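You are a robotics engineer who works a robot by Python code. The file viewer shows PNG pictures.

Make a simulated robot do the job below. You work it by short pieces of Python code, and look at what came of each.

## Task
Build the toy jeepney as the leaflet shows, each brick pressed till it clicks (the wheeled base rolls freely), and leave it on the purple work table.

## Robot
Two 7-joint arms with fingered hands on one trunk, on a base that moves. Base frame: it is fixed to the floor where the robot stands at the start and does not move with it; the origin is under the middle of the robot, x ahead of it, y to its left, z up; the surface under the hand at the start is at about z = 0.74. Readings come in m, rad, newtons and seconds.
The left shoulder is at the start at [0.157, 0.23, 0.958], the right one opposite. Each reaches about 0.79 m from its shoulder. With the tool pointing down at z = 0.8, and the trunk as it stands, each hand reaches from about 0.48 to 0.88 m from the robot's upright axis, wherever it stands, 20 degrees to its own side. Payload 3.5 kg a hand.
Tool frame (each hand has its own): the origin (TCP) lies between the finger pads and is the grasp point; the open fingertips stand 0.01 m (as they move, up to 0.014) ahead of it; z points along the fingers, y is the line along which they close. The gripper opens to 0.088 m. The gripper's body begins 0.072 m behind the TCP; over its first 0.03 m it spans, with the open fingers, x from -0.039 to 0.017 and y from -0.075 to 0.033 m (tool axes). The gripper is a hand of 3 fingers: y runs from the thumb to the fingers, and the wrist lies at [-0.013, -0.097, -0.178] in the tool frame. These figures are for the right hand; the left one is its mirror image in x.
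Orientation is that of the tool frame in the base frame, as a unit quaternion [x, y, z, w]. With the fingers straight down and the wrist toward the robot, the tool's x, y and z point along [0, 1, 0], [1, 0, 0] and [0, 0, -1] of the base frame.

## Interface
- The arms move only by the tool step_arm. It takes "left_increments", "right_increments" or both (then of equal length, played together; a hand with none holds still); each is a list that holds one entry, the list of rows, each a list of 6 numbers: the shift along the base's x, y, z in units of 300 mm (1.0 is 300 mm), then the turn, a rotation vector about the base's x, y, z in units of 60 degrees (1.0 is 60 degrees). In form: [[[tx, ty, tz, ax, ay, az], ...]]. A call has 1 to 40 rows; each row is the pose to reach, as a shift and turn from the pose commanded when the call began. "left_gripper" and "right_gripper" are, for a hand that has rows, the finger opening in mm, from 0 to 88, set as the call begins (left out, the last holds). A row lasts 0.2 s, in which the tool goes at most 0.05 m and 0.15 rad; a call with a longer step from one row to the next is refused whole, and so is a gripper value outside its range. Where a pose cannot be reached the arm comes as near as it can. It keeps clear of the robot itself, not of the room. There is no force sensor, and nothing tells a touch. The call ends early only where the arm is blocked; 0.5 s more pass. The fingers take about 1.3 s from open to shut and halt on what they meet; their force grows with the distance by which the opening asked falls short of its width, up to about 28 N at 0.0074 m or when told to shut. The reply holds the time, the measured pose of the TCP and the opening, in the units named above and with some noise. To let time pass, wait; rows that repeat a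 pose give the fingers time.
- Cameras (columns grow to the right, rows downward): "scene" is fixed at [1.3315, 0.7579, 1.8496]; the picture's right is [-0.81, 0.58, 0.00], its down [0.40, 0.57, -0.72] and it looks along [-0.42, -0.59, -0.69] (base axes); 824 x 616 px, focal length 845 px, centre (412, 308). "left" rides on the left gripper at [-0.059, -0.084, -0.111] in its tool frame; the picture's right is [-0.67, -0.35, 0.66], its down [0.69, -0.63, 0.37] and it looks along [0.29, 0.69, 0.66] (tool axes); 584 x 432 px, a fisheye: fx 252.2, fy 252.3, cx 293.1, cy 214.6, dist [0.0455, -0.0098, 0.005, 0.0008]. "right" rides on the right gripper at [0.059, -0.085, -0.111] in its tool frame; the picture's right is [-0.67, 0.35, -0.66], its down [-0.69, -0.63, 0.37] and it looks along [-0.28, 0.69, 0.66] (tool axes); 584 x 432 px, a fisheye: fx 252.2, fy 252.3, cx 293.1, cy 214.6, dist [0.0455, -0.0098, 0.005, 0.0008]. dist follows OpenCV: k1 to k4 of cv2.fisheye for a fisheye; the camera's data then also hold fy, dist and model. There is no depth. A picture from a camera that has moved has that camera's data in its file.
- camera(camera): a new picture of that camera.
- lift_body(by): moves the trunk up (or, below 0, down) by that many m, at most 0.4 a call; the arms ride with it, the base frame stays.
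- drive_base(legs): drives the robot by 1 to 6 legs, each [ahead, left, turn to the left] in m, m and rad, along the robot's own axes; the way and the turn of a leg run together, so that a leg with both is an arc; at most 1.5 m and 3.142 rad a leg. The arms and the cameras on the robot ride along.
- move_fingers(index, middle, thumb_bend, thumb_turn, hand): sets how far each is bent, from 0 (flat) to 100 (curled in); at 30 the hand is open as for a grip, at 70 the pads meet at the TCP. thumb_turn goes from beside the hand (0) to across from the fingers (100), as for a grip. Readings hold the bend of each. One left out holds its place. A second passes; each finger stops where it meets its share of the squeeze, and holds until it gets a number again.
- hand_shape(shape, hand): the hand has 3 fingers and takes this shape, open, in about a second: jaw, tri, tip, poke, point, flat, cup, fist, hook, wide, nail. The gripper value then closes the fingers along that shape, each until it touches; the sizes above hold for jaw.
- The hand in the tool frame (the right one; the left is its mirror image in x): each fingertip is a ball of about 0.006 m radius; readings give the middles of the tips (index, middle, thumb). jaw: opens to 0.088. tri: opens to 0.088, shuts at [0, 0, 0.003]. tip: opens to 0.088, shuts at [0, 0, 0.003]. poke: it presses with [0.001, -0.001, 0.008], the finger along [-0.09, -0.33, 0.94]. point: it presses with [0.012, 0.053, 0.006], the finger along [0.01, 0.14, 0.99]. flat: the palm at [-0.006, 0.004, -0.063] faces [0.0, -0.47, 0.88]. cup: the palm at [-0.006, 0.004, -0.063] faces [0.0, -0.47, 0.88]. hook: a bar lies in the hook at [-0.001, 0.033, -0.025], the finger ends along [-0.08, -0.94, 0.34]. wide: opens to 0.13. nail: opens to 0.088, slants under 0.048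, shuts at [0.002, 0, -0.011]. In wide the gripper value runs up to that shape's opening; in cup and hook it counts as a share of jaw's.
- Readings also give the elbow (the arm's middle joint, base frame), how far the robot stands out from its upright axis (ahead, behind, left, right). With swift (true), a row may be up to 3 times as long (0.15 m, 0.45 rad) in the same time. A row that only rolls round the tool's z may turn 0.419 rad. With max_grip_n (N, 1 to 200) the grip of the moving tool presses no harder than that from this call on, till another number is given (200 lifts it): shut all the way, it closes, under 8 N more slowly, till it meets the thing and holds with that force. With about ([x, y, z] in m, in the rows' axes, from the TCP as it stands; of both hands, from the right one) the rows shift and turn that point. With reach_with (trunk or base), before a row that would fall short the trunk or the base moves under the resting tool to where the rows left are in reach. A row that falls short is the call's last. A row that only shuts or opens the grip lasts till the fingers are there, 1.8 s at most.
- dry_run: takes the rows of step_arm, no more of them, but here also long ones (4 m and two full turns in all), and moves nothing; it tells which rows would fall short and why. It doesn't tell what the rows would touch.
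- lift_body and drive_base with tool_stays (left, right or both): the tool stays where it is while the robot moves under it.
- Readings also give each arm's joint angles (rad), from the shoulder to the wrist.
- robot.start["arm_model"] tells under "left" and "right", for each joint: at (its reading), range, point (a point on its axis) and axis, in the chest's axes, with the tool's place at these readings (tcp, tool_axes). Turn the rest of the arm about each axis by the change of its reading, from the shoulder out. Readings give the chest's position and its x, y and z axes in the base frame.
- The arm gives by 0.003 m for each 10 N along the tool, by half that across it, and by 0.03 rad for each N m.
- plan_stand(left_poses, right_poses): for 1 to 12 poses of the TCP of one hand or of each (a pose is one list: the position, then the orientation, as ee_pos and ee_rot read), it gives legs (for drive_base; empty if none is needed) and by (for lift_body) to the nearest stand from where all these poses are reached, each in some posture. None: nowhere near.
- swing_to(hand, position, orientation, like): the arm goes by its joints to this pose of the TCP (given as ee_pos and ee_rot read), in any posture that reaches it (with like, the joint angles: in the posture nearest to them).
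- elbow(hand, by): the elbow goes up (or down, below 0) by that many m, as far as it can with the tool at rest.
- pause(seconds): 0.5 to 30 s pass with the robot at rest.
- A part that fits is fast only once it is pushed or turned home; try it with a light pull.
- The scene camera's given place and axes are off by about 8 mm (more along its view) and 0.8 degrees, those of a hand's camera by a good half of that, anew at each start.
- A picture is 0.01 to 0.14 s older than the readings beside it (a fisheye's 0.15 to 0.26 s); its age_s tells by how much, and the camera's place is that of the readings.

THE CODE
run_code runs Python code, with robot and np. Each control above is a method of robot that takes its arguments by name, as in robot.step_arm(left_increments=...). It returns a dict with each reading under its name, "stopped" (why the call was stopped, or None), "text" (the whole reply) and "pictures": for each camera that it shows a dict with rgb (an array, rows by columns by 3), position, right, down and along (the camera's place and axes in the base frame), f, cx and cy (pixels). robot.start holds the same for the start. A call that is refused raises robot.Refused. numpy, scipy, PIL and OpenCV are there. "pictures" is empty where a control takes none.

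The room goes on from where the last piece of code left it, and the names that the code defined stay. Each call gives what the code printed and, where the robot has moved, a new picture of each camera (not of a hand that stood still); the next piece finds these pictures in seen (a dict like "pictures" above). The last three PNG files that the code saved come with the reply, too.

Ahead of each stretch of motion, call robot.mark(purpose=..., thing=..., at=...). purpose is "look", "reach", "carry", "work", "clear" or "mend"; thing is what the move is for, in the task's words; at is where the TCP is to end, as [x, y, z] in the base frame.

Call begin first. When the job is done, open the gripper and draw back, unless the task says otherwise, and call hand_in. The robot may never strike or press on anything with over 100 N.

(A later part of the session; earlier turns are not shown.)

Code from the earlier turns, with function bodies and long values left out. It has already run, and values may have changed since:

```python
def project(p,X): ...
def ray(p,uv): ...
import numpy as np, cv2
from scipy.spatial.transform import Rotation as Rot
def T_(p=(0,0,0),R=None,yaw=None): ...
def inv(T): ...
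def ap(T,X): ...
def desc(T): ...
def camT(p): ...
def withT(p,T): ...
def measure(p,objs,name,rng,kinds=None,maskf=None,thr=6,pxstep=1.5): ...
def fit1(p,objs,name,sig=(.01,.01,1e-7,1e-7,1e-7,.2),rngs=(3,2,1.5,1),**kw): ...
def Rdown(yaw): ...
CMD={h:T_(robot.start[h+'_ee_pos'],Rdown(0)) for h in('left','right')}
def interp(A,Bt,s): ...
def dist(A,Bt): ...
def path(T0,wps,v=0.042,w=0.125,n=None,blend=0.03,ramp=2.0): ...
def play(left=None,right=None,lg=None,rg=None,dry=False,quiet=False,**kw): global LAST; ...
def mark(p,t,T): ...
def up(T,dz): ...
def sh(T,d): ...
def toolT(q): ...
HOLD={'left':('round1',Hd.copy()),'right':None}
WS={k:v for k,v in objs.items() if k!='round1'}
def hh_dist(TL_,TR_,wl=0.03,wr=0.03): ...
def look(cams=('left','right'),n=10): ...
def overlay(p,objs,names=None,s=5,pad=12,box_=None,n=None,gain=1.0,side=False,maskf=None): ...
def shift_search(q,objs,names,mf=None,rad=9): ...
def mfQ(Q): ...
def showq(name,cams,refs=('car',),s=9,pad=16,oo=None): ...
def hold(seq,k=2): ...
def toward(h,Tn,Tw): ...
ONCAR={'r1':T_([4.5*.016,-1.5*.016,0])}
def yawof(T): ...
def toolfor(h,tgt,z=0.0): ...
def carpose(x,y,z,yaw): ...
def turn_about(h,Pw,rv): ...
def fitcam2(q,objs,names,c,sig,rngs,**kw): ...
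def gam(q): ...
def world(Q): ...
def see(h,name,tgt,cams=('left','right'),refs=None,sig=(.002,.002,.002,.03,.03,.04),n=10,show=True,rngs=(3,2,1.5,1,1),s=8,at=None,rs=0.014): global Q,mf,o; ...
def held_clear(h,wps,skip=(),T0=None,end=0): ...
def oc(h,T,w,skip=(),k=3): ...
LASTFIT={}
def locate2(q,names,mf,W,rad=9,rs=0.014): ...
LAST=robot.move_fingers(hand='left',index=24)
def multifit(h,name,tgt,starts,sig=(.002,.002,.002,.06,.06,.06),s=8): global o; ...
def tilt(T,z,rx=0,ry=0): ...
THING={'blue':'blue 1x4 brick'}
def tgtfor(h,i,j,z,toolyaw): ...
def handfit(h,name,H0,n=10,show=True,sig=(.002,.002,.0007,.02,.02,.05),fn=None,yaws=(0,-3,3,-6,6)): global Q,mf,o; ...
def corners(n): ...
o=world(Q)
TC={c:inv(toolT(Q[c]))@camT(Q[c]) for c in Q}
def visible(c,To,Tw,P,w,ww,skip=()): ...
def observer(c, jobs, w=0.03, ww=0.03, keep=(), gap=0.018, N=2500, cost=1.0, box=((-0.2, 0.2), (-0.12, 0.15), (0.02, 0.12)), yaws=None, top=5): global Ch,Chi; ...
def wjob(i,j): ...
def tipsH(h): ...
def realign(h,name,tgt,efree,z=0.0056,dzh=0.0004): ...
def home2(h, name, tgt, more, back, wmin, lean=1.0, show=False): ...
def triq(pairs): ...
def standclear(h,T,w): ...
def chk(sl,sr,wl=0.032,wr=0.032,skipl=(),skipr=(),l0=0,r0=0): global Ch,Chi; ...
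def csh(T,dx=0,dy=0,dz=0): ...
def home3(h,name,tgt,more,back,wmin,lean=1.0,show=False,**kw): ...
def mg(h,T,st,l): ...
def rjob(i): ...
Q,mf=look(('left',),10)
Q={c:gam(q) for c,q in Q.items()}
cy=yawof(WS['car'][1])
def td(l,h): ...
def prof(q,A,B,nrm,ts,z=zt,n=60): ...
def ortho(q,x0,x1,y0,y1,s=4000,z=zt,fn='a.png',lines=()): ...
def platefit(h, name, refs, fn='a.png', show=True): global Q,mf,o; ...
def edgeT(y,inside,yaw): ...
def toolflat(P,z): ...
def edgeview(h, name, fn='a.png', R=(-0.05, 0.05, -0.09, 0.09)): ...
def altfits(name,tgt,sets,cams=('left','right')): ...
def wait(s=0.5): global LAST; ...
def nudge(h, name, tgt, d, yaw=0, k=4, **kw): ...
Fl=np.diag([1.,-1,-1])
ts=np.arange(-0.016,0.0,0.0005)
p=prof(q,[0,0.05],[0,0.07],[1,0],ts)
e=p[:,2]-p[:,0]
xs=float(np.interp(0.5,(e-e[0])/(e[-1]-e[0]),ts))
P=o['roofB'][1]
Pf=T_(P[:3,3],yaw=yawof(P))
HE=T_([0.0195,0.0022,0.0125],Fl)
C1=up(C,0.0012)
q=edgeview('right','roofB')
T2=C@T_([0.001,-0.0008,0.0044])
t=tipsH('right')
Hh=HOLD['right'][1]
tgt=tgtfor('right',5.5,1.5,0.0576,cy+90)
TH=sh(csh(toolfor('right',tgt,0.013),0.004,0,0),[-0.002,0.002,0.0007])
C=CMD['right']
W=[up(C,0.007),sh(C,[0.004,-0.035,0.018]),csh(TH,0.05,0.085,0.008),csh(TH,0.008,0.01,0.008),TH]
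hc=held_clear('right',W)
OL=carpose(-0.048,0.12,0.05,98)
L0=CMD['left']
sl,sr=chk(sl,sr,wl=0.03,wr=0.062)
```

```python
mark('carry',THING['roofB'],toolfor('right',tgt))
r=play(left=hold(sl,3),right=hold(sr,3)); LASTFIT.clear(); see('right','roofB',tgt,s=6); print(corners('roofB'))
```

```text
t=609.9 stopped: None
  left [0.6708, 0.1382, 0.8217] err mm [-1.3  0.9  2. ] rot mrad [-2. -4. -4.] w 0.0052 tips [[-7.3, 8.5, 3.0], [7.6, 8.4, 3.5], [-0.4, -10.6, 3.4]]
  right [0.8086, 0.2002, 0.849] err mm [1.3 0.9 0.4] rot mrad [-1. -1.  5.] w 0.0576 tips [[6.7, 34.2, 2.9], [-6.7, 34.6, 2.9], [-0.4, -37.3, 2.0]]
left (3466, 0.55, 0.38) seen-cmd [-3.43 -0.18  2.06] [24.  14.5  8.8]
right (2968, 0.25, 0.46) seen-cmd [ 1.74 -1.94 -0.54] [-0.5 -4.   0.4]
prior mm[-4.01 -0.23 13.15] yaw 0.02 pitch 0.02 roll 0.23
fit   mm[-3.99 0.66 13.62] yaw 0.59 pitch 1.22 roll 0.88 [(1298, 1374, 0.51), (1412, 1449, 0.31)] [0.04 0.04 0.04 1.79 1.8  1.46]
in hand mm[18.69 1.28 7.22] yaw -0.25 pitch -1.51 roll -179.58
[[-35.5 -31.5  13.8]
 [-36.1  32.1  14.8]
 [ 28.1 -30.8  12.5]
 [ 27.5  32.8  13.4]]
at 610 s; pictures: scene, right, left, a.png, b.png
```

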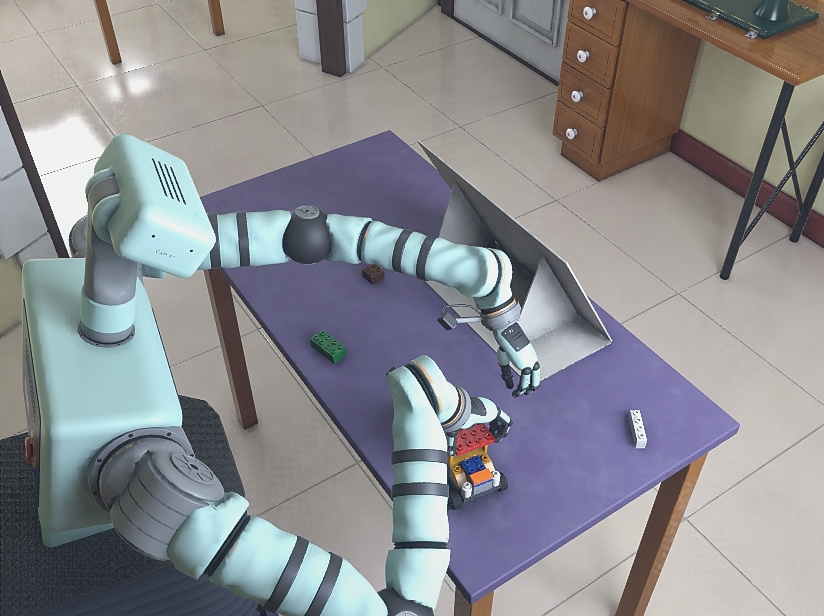

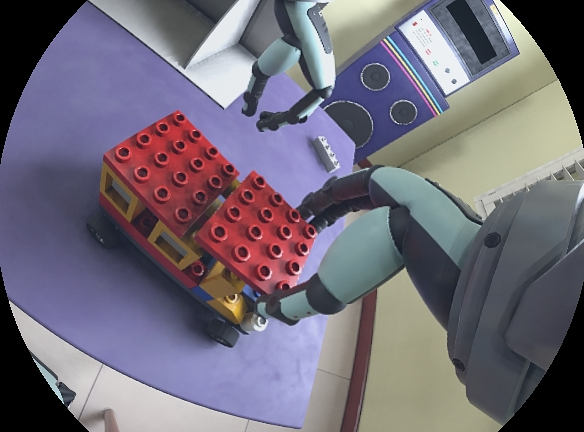

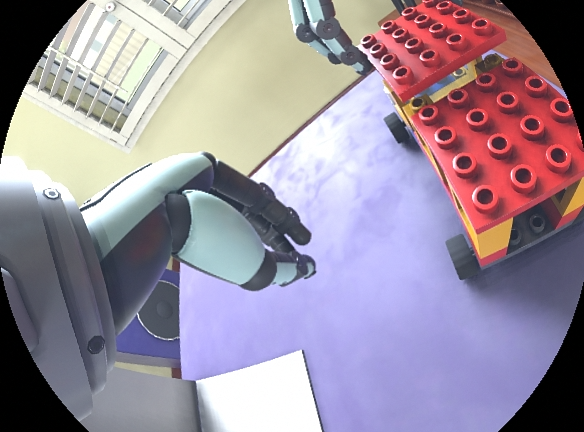

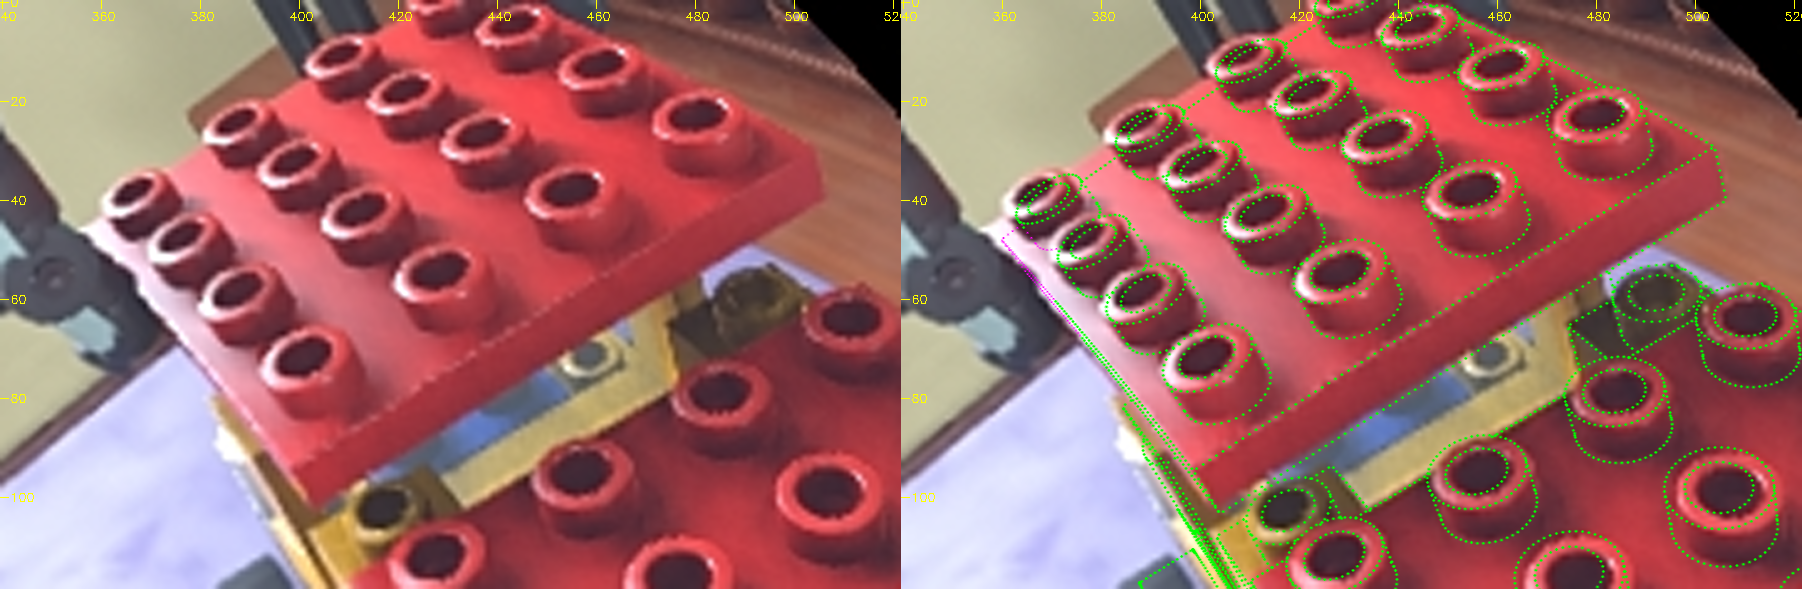

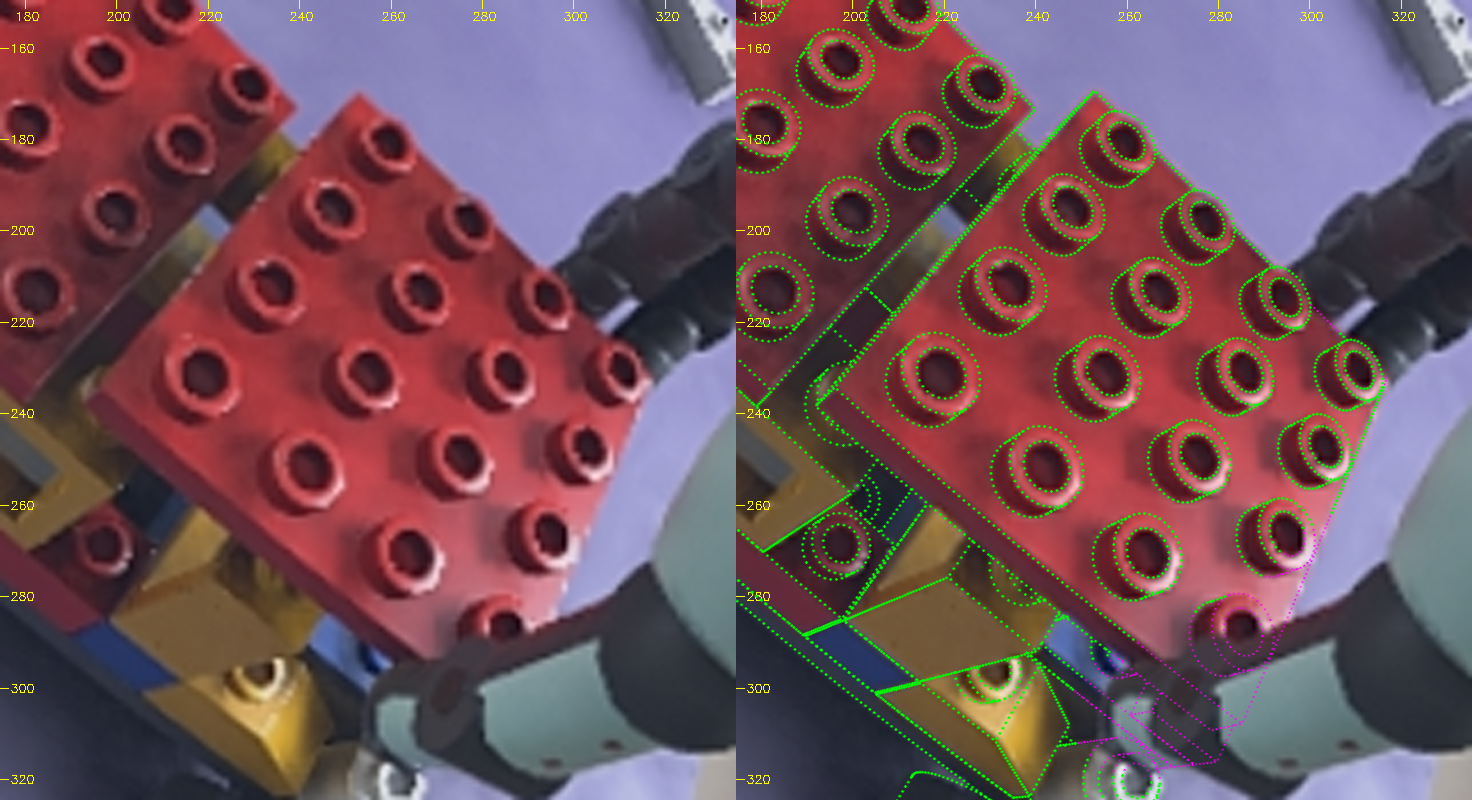

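```python
def relocate(c,refs,n=14,seed=0,sd=(0.0015,0.008)):
    W=world(Q); rg=np.random.default_rng(seed); best=None; c_=ap(WS['car'][1],[[-0.03,0,0.05]])[0]; q0=Q[c]
    for k in range(n):
        D=T_(c_+rg.normal(size=3)*sd[0]*(k>0),Rot.from_rotvec(rg.normal(size=3)*sd[1]*(k>0)).as_matrix())@T_(-c_)
        q1=withT(q0,D@sh(CMD[c],[-0.002,0.0015,0] if c=='left' else [0.002,-0.002,0])@TC[c]) if k%2==0 else withT(q0,D@camT(q0))
        s,WW,UV,sc=shift_search(q1,W,refs,mf,6); cc=WW.mean(0); d0=ray(q1,project(q1,cc)); d1=ray(q1,project(q1,cc)+s); q1=withT(q1,sh(camT(q1),-(d1-d0)*np.linalg.norm(cc-q1['position'])))
        q2,b=fitcam2(q1,W,refs,c_,(.003,.003,.003,.02,.02,.02),(3,2.5,2,1.5,1.2,1,1),maskf=mf); sc=shift_search(q2,W,refs,mf,0)[3]
        if best is None or sc>best[0]: best=(sc,q2)
    sc,q=best; ms=[measure(q,W,n,1.5,maskf=mf) for n in refs]; off=np.concatenate([m['off'] for m in ms if m is not None])
    q['fit']=(len(off),round(float(np.median(np.abs(off))),2),round(float(sc),2)); LASTFIT[c]=(CMD[c].copy(),camT(q)); Q[c]=q
    print(c,q['fit'],'seen-cmd',((toolT(q)[:3,3]-CMD[c][:3,3])*1000).round(2),(Rot.from_matrix(toolT(q)[:3,:3]@CMD[c][:3,:3].T).as_rotvec()*1000).round(1))
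relocate('left',['car']+list(ONCAR))
multifit('right','roofB',tgt,[o['roofB'][1],toolT(Q['right'])@T_([0.0187,0.0018,0.0075],Fl)],s=6)
overlay(Q['left'],o,['car']+list(ONCAR),s=3.5,box_=[370,40,583,290],n='c.png',maskf=mf,side=True)
```

```text
left (3673, 0.33, 0.5) seen-cmd [-2.83  2.88 -1.13] [ 0.2 -3.5 -7.9]
fit   mm[-4.15 0.44 13.39] yaw 0.54 pitch 1.58 roll 0.89 0.93 [(1349, 1372, 0.34), (1417, 1449, 0.3)]
in hand mm[18.53 1.51 7.45] yaw -0.20 pitch -1.87 roll -179.57
at 610 s; pictures: a.png, b.png, c.png
```

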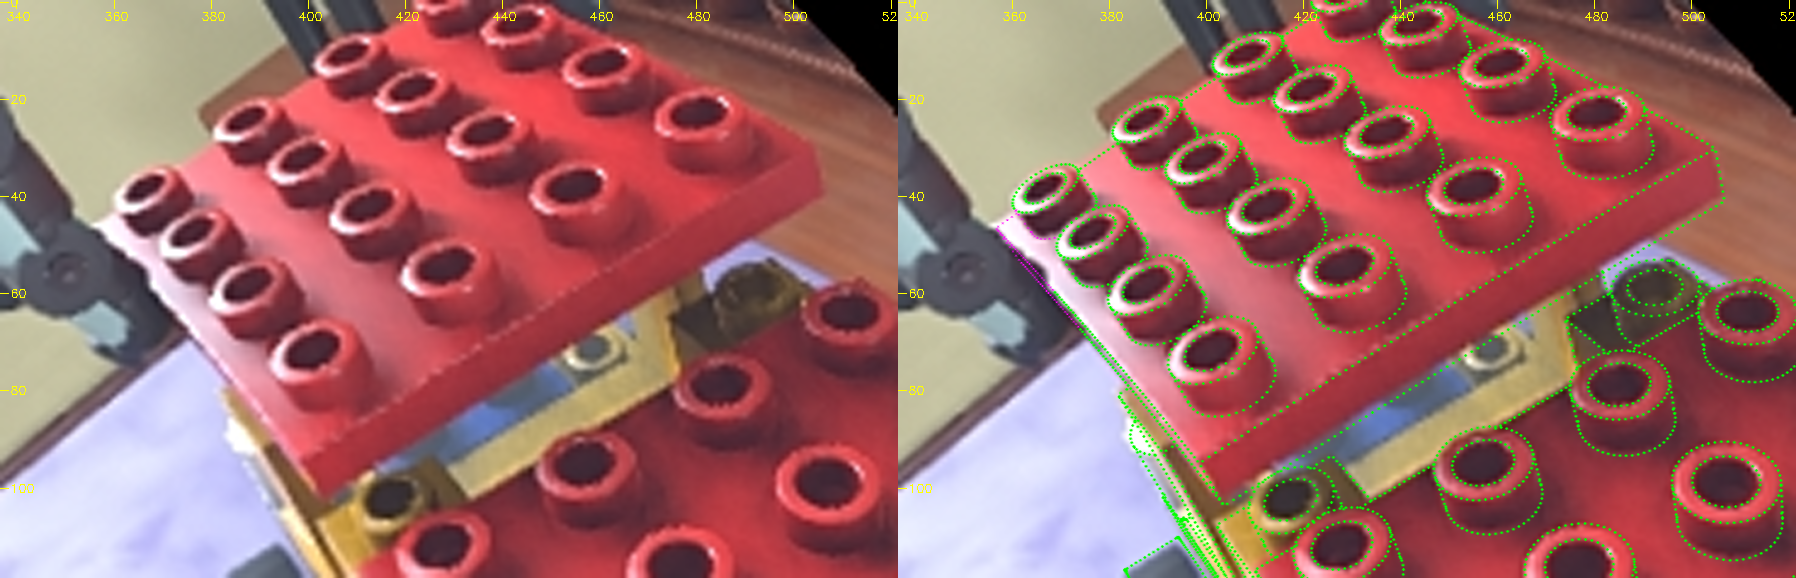

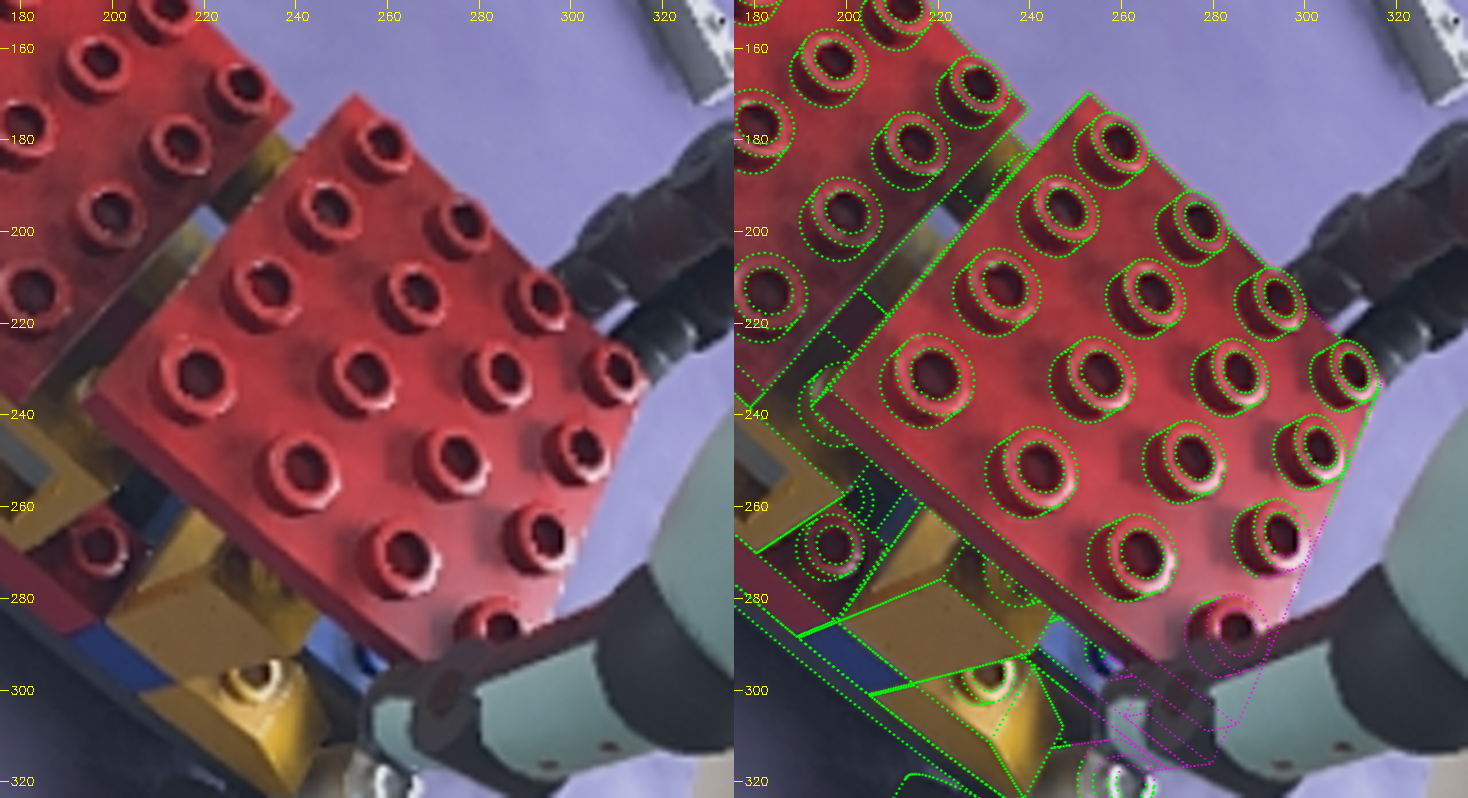

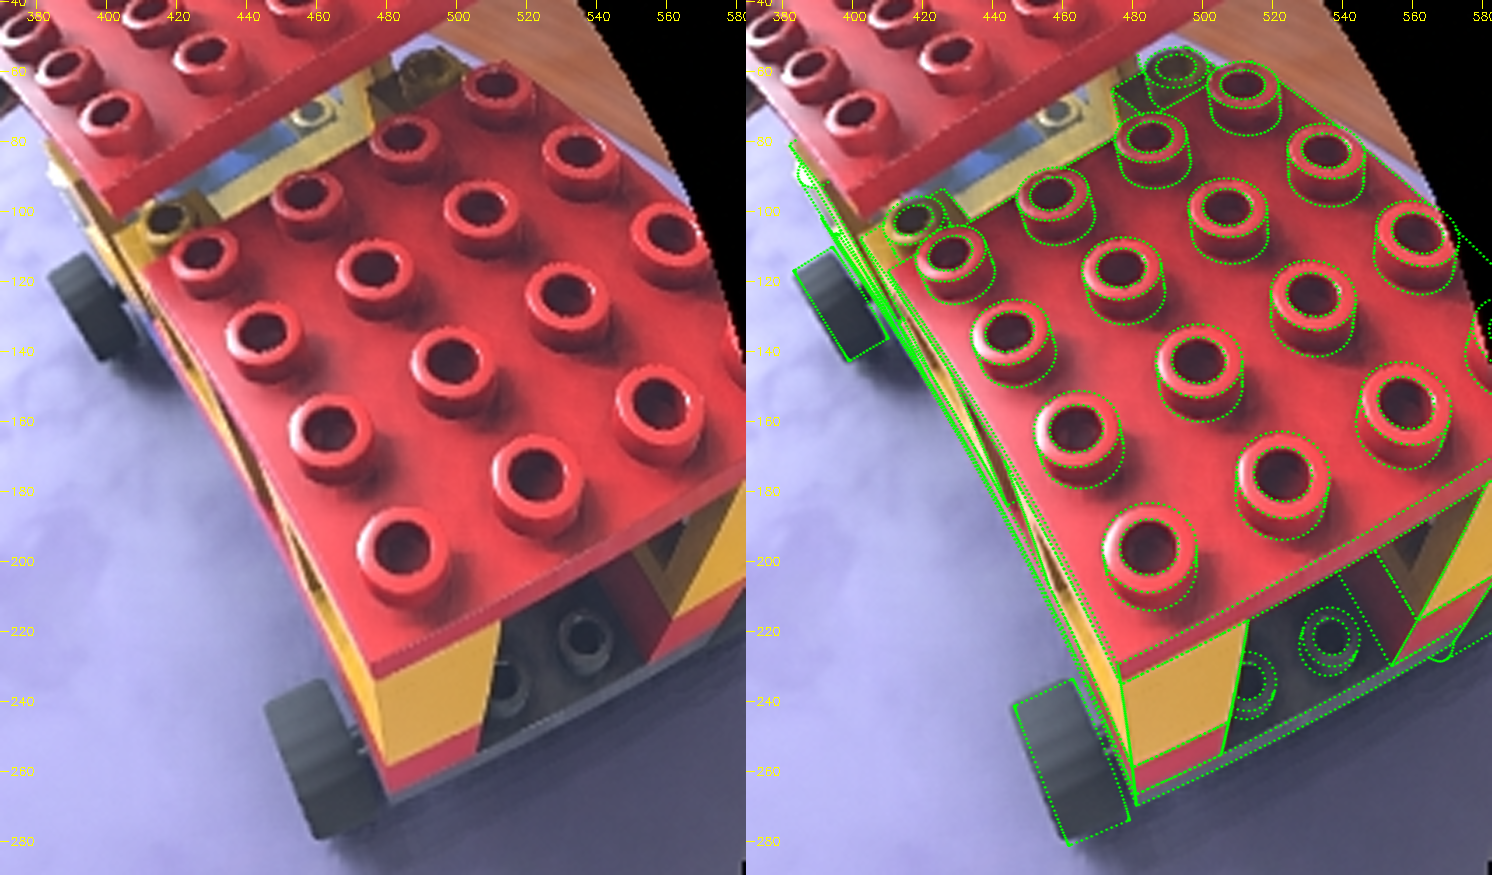

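```python
def placeT(h,name,Pd):
    Tn=toolT(Q[h]); return toward(h,Tn,Pd@inv(o[name][1])@Tn)
def goto(h,name,Pd,v=0.004,k=3,**kw):
    return play(**{h:hold(path(CMD[h],[placeT(h,name,Pd)],v,0.02,None,0.001,0),k)},quiet=True,**kw)
Pd=tilt(tgt@T_([-0.0007,0,0]),0.0060,0,1.0); print(desc(inv(tgt)@Pd))
r=goto('right','roofB',Pd); see('right','roofB',tgt,s=6); print(corners('roofB'))
```

```text
mm[-0.70 0.00 6.00] yaw -0.00 pitch 1.00 roll -0.00
left (3496, 0.42, 0.51) seen-cmd [-2.72  1.8   0.1 ] [ 1.8  0.8 -5.3]
right (2930, 0.24, 0.48) seen-cmd [ 1.97 -1.14 -0.69] [ 2.1 -9.7  1.4]
prior mm[-1.56 0.11 5.77] yaw 0.06 pitch 1.21 roll 0.29
fit   mm[-0.75 -0.44 6.22] yaw -1.00 pitch -0.02 roll 0.20 [(1429, 1439, 0.32), (1435, 1455, 0.32)] [0.04 0.03 0.04 1.62 1.51 1.32]
in hand mm[19.34 2.06 7.01] yaw 0.87 pitch -0.65 roll -179.67
[[-33.1 -31.7   6.1]
 [-32.   31.9   6.3]
 [ 30.5 -32.8   6.1]
 [ 31.6  30.8   6.3]]
at 611 s; pictures: scene, right, a.png, b.png
```

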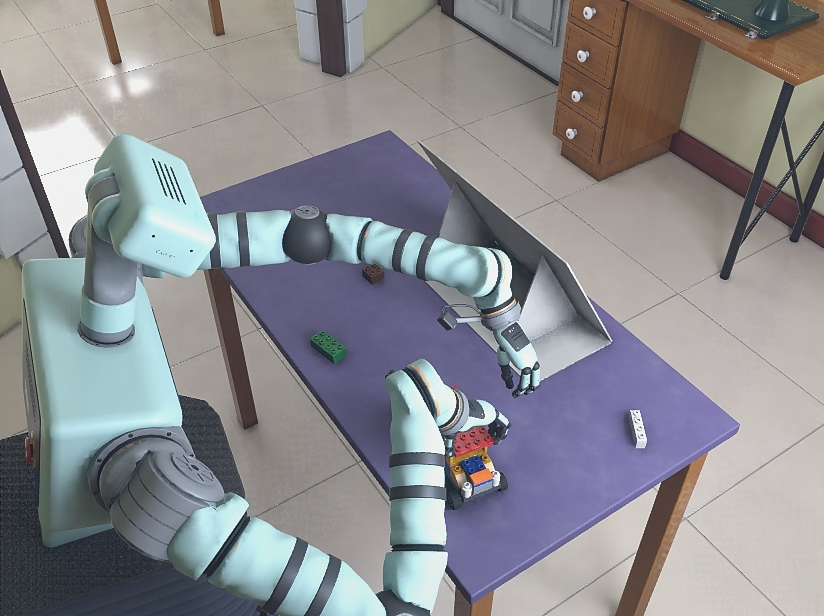

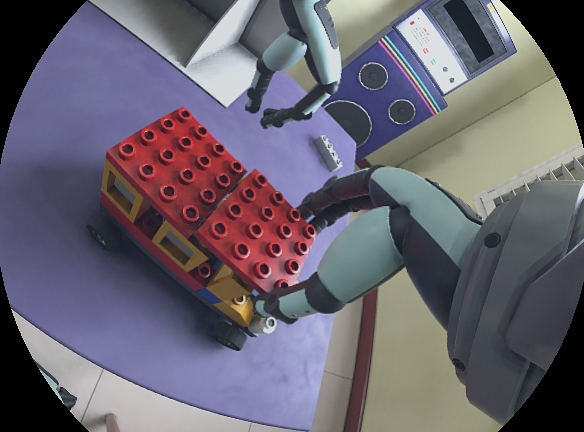

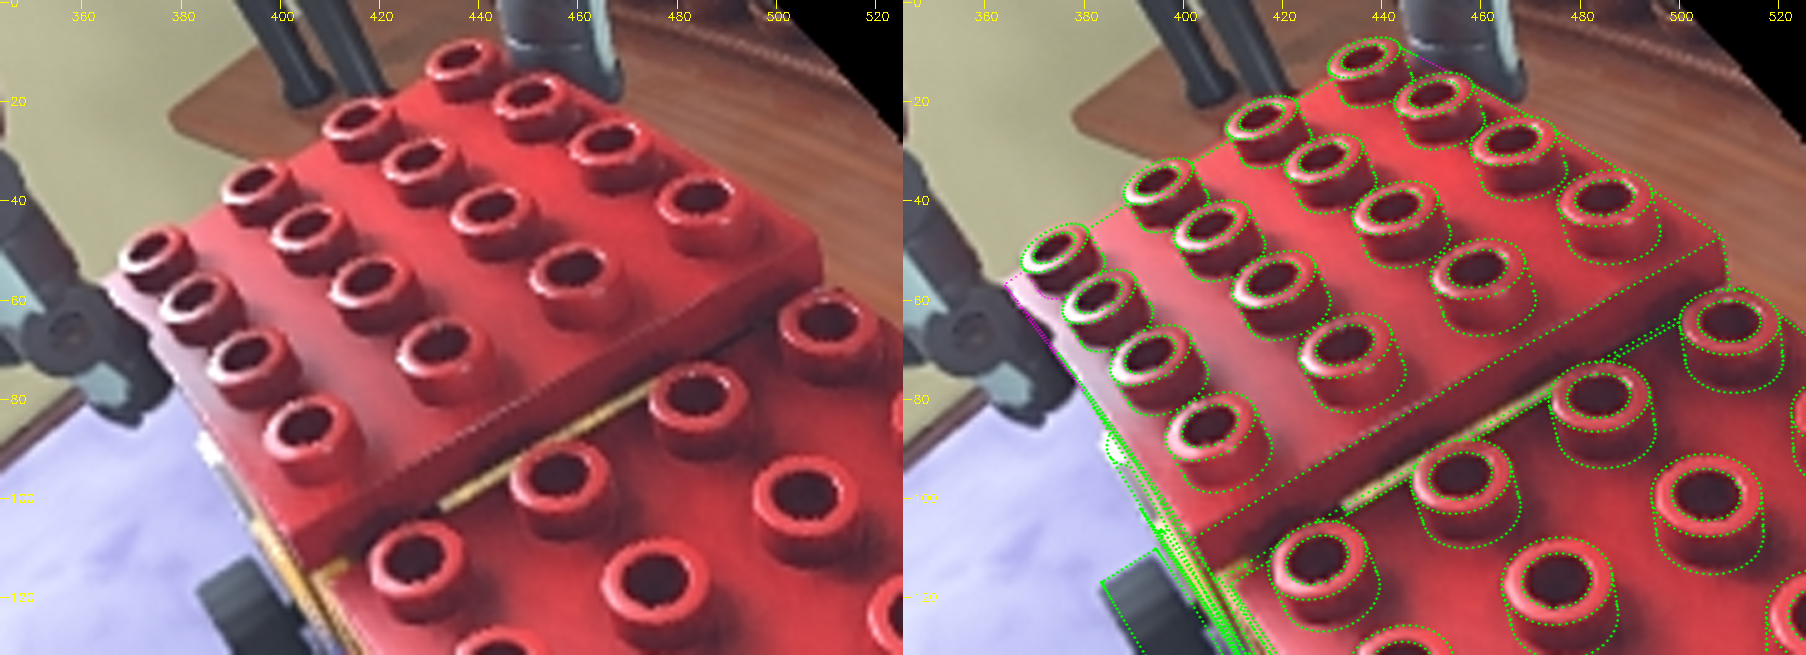

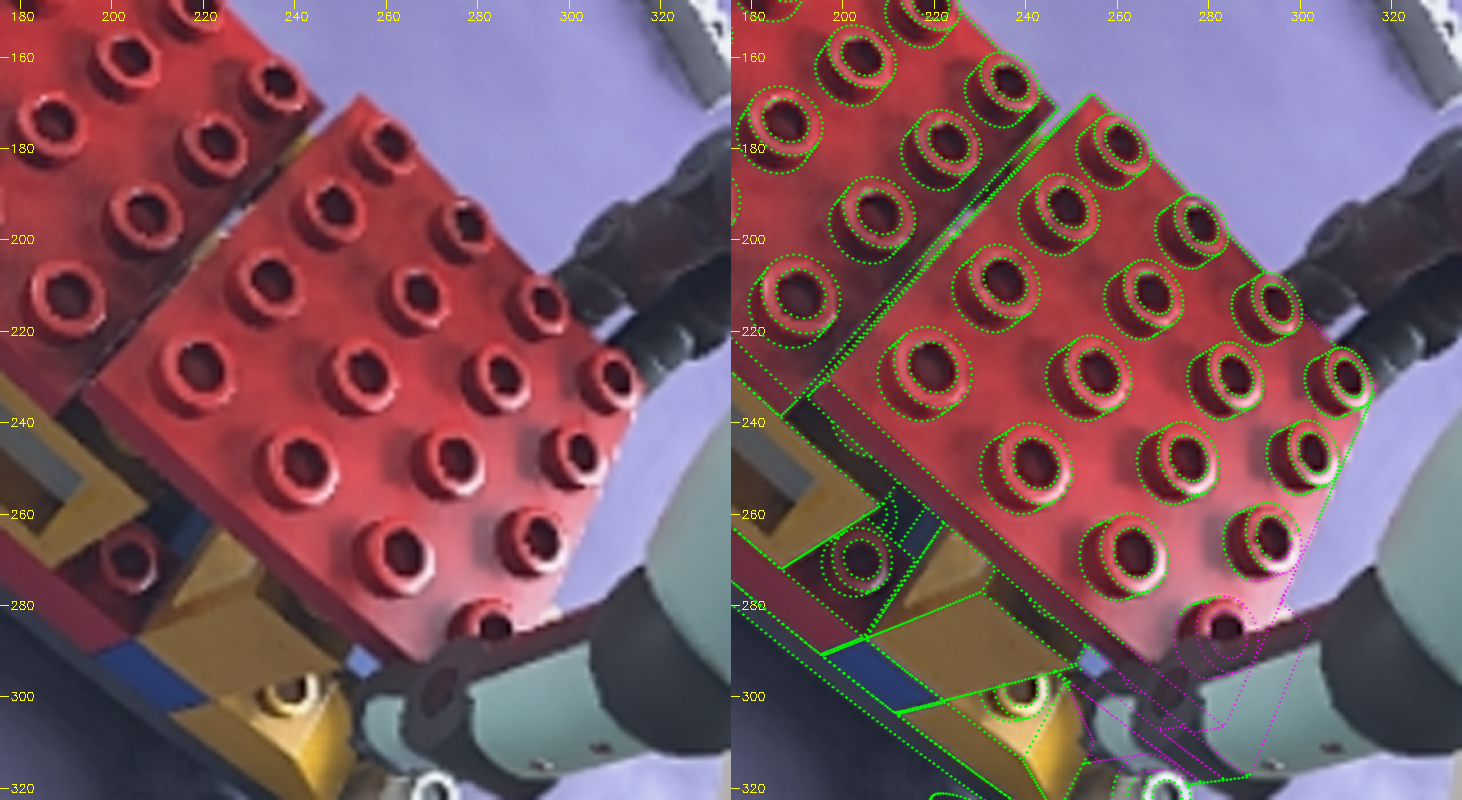

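```python
print(LAST['right_fingertips'],LAST['right_grip_width'],LAST['right_bend'])
relocate('left',['car']+list(ONCAR),n=8); multifit('right','roofB',tgt,[o['roofB'][1]],s=6)
l=wait(0.5); print(l['clock'],l['right_fingertips'],l['right_grip_width'],l['right_bend'])
def see2(h,name,tgt,show=False,n=6,s=6):
    global Q,mf,o
    refs=['car']+list(ONCAR); Q,mf=look(('left','right'),10); Q={c:gam(q) for c,q in Q.items()}; W=world(Q)
    for c in Q:
        L0=LASTFIT.get(c); q0=Q[c]; Q[c]=locate2(q0,refs,mf,W)
        if L0 is not None and dist(L0[0],CMD[c])[0]<1e-5:
            q2,b=fitcam2(withT(q0,L0[1]),W,refs,ap(WS['car'][1],[[-0.03,0,0.05]])[0],(.003,.003,.003,.02,.02,.02),(2,1.5,1.2,1,1),maskf=mf)
            off=np.concatenate([m['off'] for m in[measure(q2,W,k,1.5,maskf=mf) for k in refs] if m is not None]); md=float(np.median(np.abs(off)))
            if md<Q[c]['fit'][1]-0.005: q2['fit']=(len(off),round(md,2),round(float(shift_search(q2,W,refs,mf,0)[3]),2)); Q[c]=q2; LASTFIT[c]=(CMD[c].copy(),camT(q2))
        if Q[c]['fit'][1]>0.4: relocate(c,refs,n=n)
        else: print(c,Q[c]['fit'],'seen-cmd',((toolT(Q[c])[:3,3]-CMD[c][:3,3])*1000).round(2),(Rot.from_matrix(toolT(Q[c])[:3,:3]@CMD[c][:3,:3].T).as_rotvec()*1000).round(1))
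    mf=mfQ(Q); o=world(Q); b,st=fit1(list(Q.values()),o,name,sig=(.002,.002,.002,.03,.03,.04),rngs=(3,2,1.5,1,1),maskf=mf); print('fit  ',desc(inv(tgt)@o[name][1]),st)
    if h: HOLD[h]=(name,inv(toolT(Q[h]))@o[name][1]); print('in hand',desc(HOLD[h][1]))
    if show: showq(name,('left','right'),refs,s=s)
see2('right','roofB',tgt); print(corners('roofB'))
```

```text
[[0.0067, 0.0342, 0.0029], [-0.0077, 0.0353, 0.0044], [0.0007, -0.0358, 0.0015]] 0.0574 [44.0, 44.0, 44.0, 99.0]
left (3522, 0.36, 0.51) seen-cmd [-2.99  1.8  -0.07] [ 1.1 -1.4 -5.4]
fit   mm[-0.84 -0.58 6.14] yaw -0.98 pitch -0.02 roll 0.21 0.93 [(1423, 1439, 0.35), (1432, 1455, 0.31)]
in hand mm[19.25 2.20 7.10] yaw 0.85 pitch -0.65 roll -179.66
611.7 [[0.0074, 0.0347, 0.0033], [-0.0077, 0.0353, 0.0044], [0.0016, -0.0357, 0.0021]] 0.0572 [44.0, 44.0, 44.0, 99.0]
left (3498, 0.33, 0.51) seen-cmd [-2.91  1.98 -0.28] [ 1.  -3.4 -6.9]
right (2950, 0.24, 0.48) seen-cmd [ 1.99 -1.18 -0.59] [ 2.1 -9.6  1.2]
fit   mm[-0.66 -0.40 6.43] yaw -0.84 pitch -0.49 roll 0.31 [(1424, 1448, 0.32), (1433, 1455, 0.31)]
in hand mm[19.40 2.05 6.91] yaw 0.70 pitch -0.18 roll -179.56
[[-32.9 -31.7   6. ]
 [-32.   31.9   6.3]
 [ 30.7 -32.7   6.5]
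 [ 31.6  30.9   6.9]]
at 612 s; pictures: scene, a.png, b.png
```

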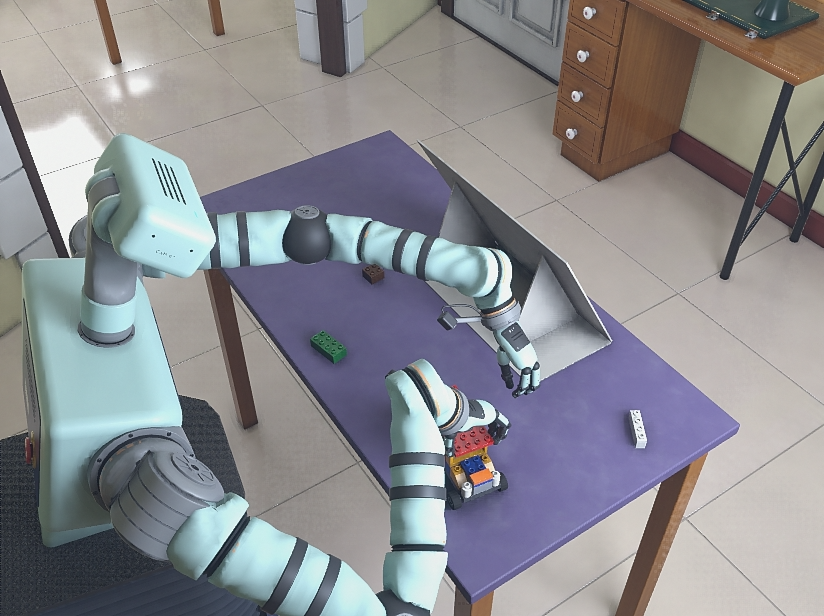

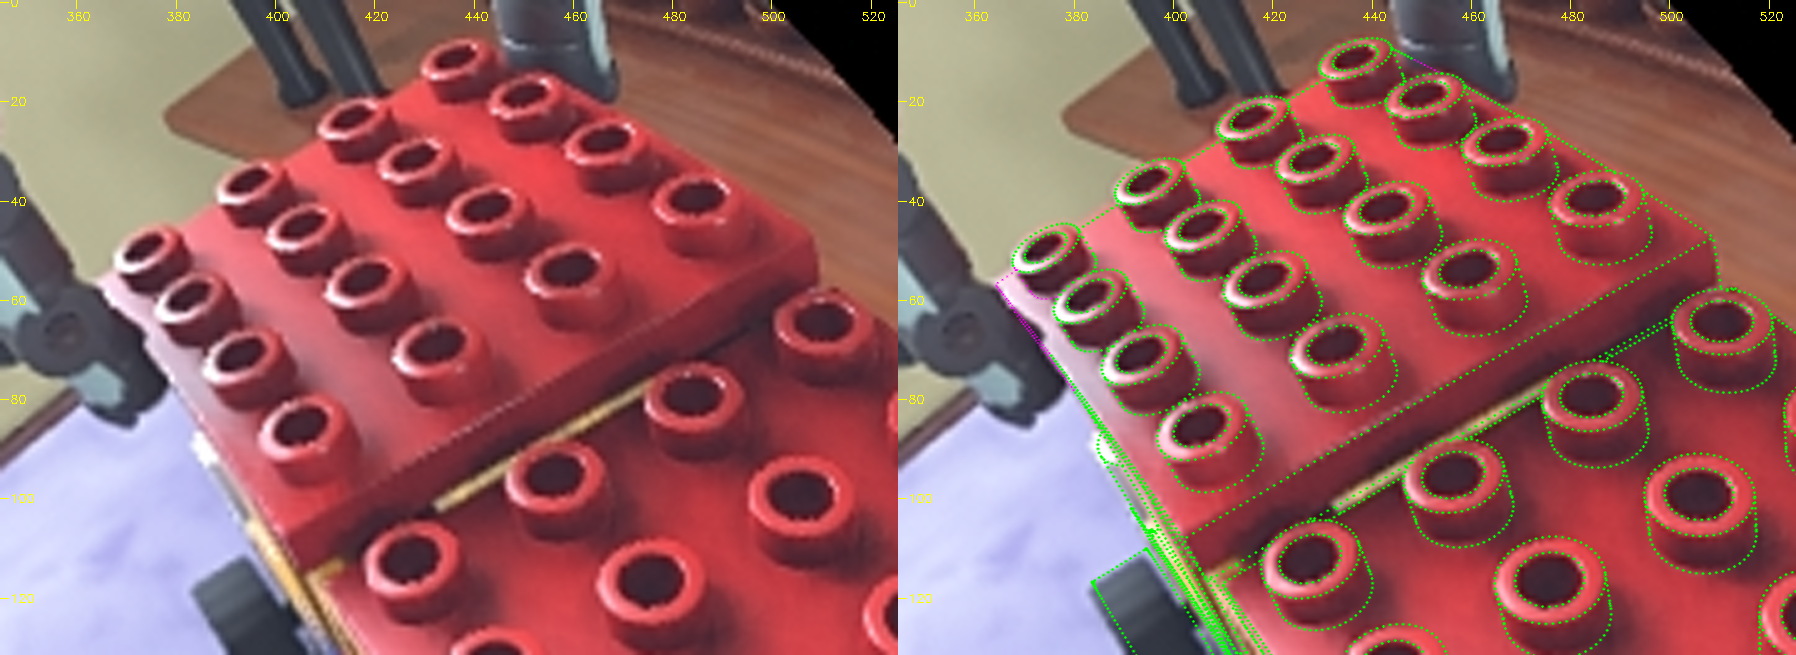

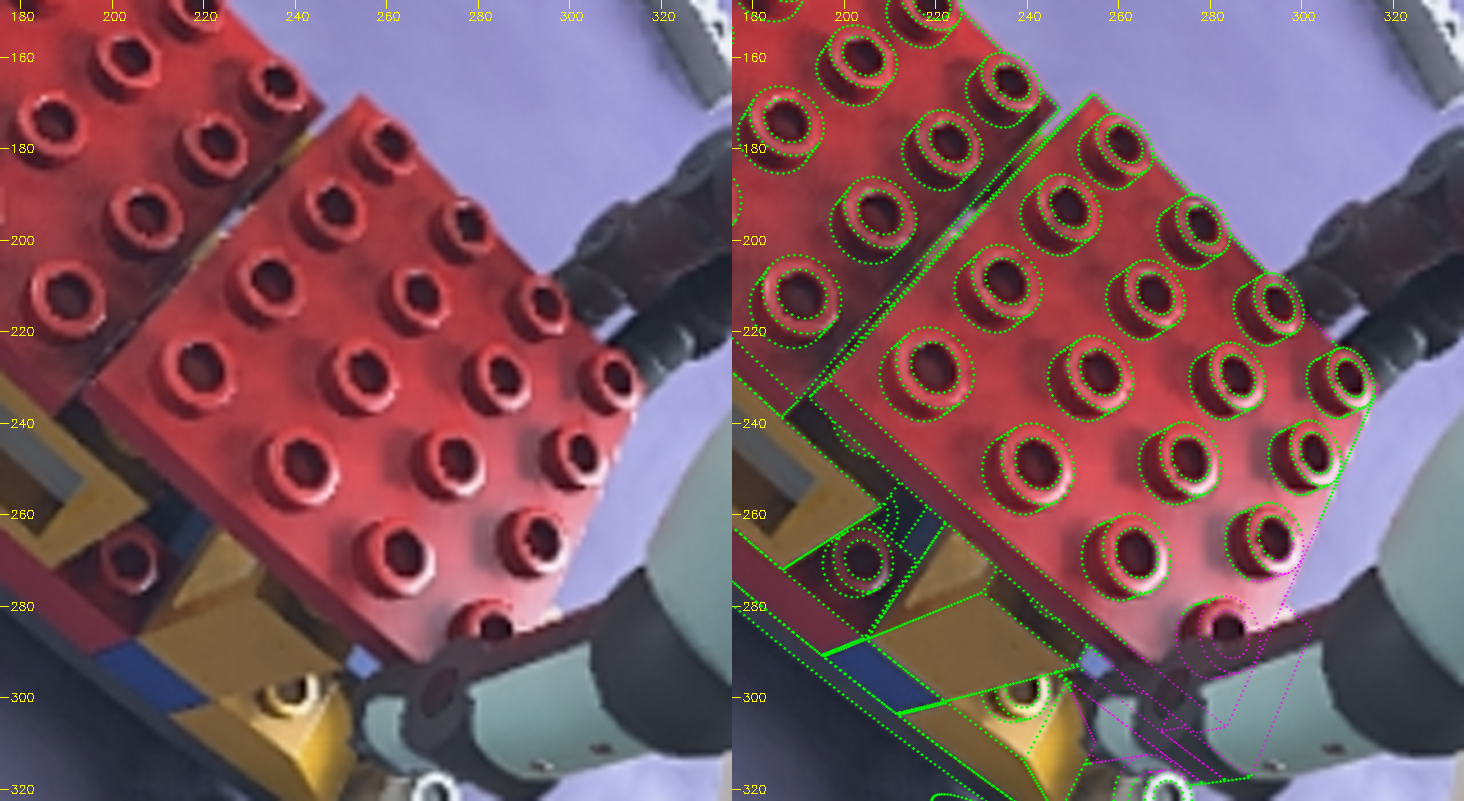

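```python
l=wait(0.5); print(l['clock'],l['right_fingertips'],l['right_grip_width'],l['right_bend'])
see2('right','roofB',tgt); print(corners('roofB'))
```

```text
612.2 [[0.0074, 0.0347, 0.0033], [-0.0077, 0.0353, 0.0044], [0.0016, -0.0357, 0.0021]] 0.0572 [44.0, 44.0, 44.0, 99.0]
left (3491, 0.32, 0.51) seen-cmd [-2.91  2.03 -0.37] [ 1.  -4.1 -7.6]
right (2934, 0.24, 0.47) seen-cmd [ 1.98 -1.15 -0.61] [ 2.  -9.6  1.3]
fit   mm[-0.67 -0.37 6.44] yaw -0.85 pitch -0.45 roll 0.36 [(1432, 1450, 0.32), (1434, 1455, 0.32)]
in hand mm[19.41 2.01 6.87] yaw 0.71 pitch -0.22 roll -179.50
[[-32.9 -31.7   6. ]
 [-32.   31.9   6.4]
 [ 30.7 -32.6   6.5]
 [ 31.6  31.    6.9]]
at 612 s; pictures: scene
```

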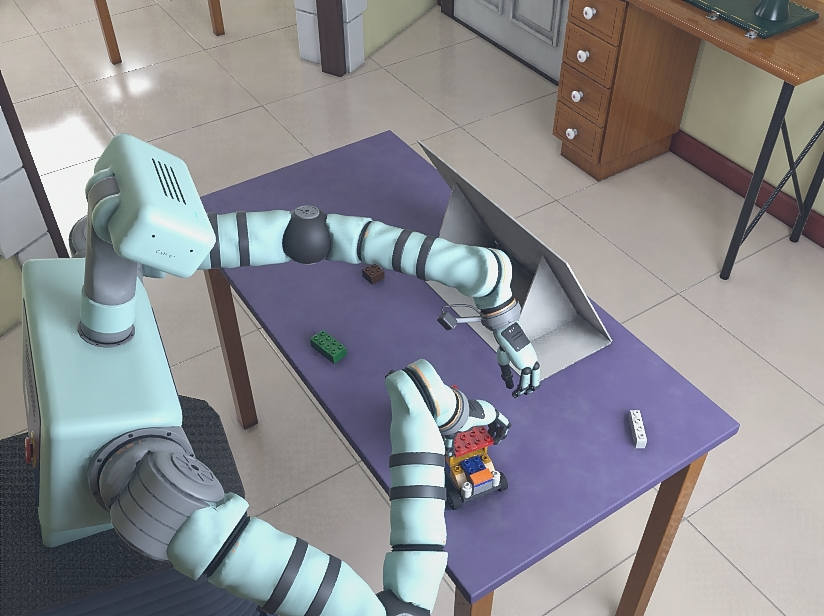

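```python
Pd=tilt(tgt@T_([-0.00025,0,0]),0.0055,0,0.7)
r=goto('right','roofB',Pd,v=0.001,k=4); print(r['right_fingertips']); see2('right','roofB',tgt); print(corners('roofB'))
```

```text
[[0.0074, 0.0347, 0.0033], [-0.0077, 0.0353, 0.0044], [0.0016, -0.0357, 0.0021]]
left (3475, 0.3, 0.52) seen-cmd [-2.83  2.17 -0.35] [ 1.2 -4.5 -7.8]
right (2893, 0.24, 0.48) seen-cmd [ 2.16 -1.38 -0.12] [ 1.4 -5.2 -1.2]
fit   mm[-0.09 0.17 6.05] yaw -0.14 pitch 0.58 roll -0.22 [(1398, 1425, 0.31), (1429, 1455, 0.31)]
in hand mm[19.38 1.99 6.85] yaw 0.72 pitch -0.19 roll -179.48
[[-32.  -31.6   6.5]
 [-31.8  32.    6.2]
 [ 31.6 -31.7   5.9]
 [ 31.8  31.9   5.6]]
at 614 s; pictures: scene
```

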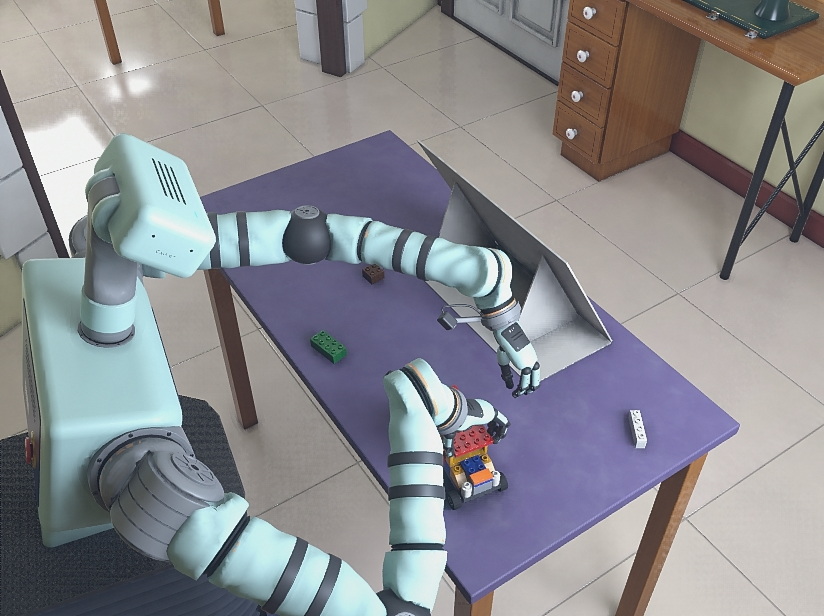

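```python
mark('work',THING['roofB'],toolfor('right',tgt))
C=CMD['right']; ax=tgt[:3,1]; Pv=ap(tgt,[[-0.008,0,0.0046]])[0]
def st(d,a): return up(turn_about('right',Pv,ax*np.radians(a)),-d/1000)
r=play(right=[st(0.5,0),st(1.1,0),st(1.7,0),st(2.4,0.3),st(3.2,0.9),st(4.0,1.5),st(4.0,1.5),st(4.0,1.5),st(4.0,1.5)])
see2('right','roofB',tgt); multifit('right','roofB',tgt,[tilt(tgt,z,0,b) for z in(0.0035,0.0046) for b in(0,-2)],s=6); print(corners('roofB'))
```

```text
t=615.4 stopped: None
  right [0.8064, 0.1967, 0.8371] err mm [-0.   1.4  0.4] rot mrad [0. 1. 3.] w 0.0575 tips [[7.4, 34.7, 3.3], [-7.7, 35.3, 4.4], [0.7, -36.0, 2.8]]
left (3497, 0.32, 0.51) seen-cmd [-2.75  2.99 -0.63] [ 0.2 -4.6 -8.1]
right (3032, 0.26, 0.48) seen-cmd [ 2.24 -0.9  -0.54] [ 0.3 -1.1  0.1]
fit   mm[-0.83 0.13 1.20] yaw 0.02 pitch 1.87 roll -0.14 [(1175, 1372, 0.43), (1201, 1452, 0.51)]
in hand mm[19.09 2.00 7.13] yaw 0.63 pitch -0.10 roll -179.18
fit   mm[-0.25 0.02 3.91] yaw -0.14 pitch -4.01 roll -0.16 0.95 [(1396, 1415, 0.3), (1414, 1444, 0.34)]
in hand mm[19.58 2.17 4.41] yaw 0.89 pitch 5.79 roll -179.20
[[-32.1 -31.7   1.8]
 [-31.9  31.9   1.6]
 [ 31.4 -31.9   6.2]
 [ 31.6  31.7   6. ]]
at 615 s; pictures: scene, right, a.png, b.png
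```

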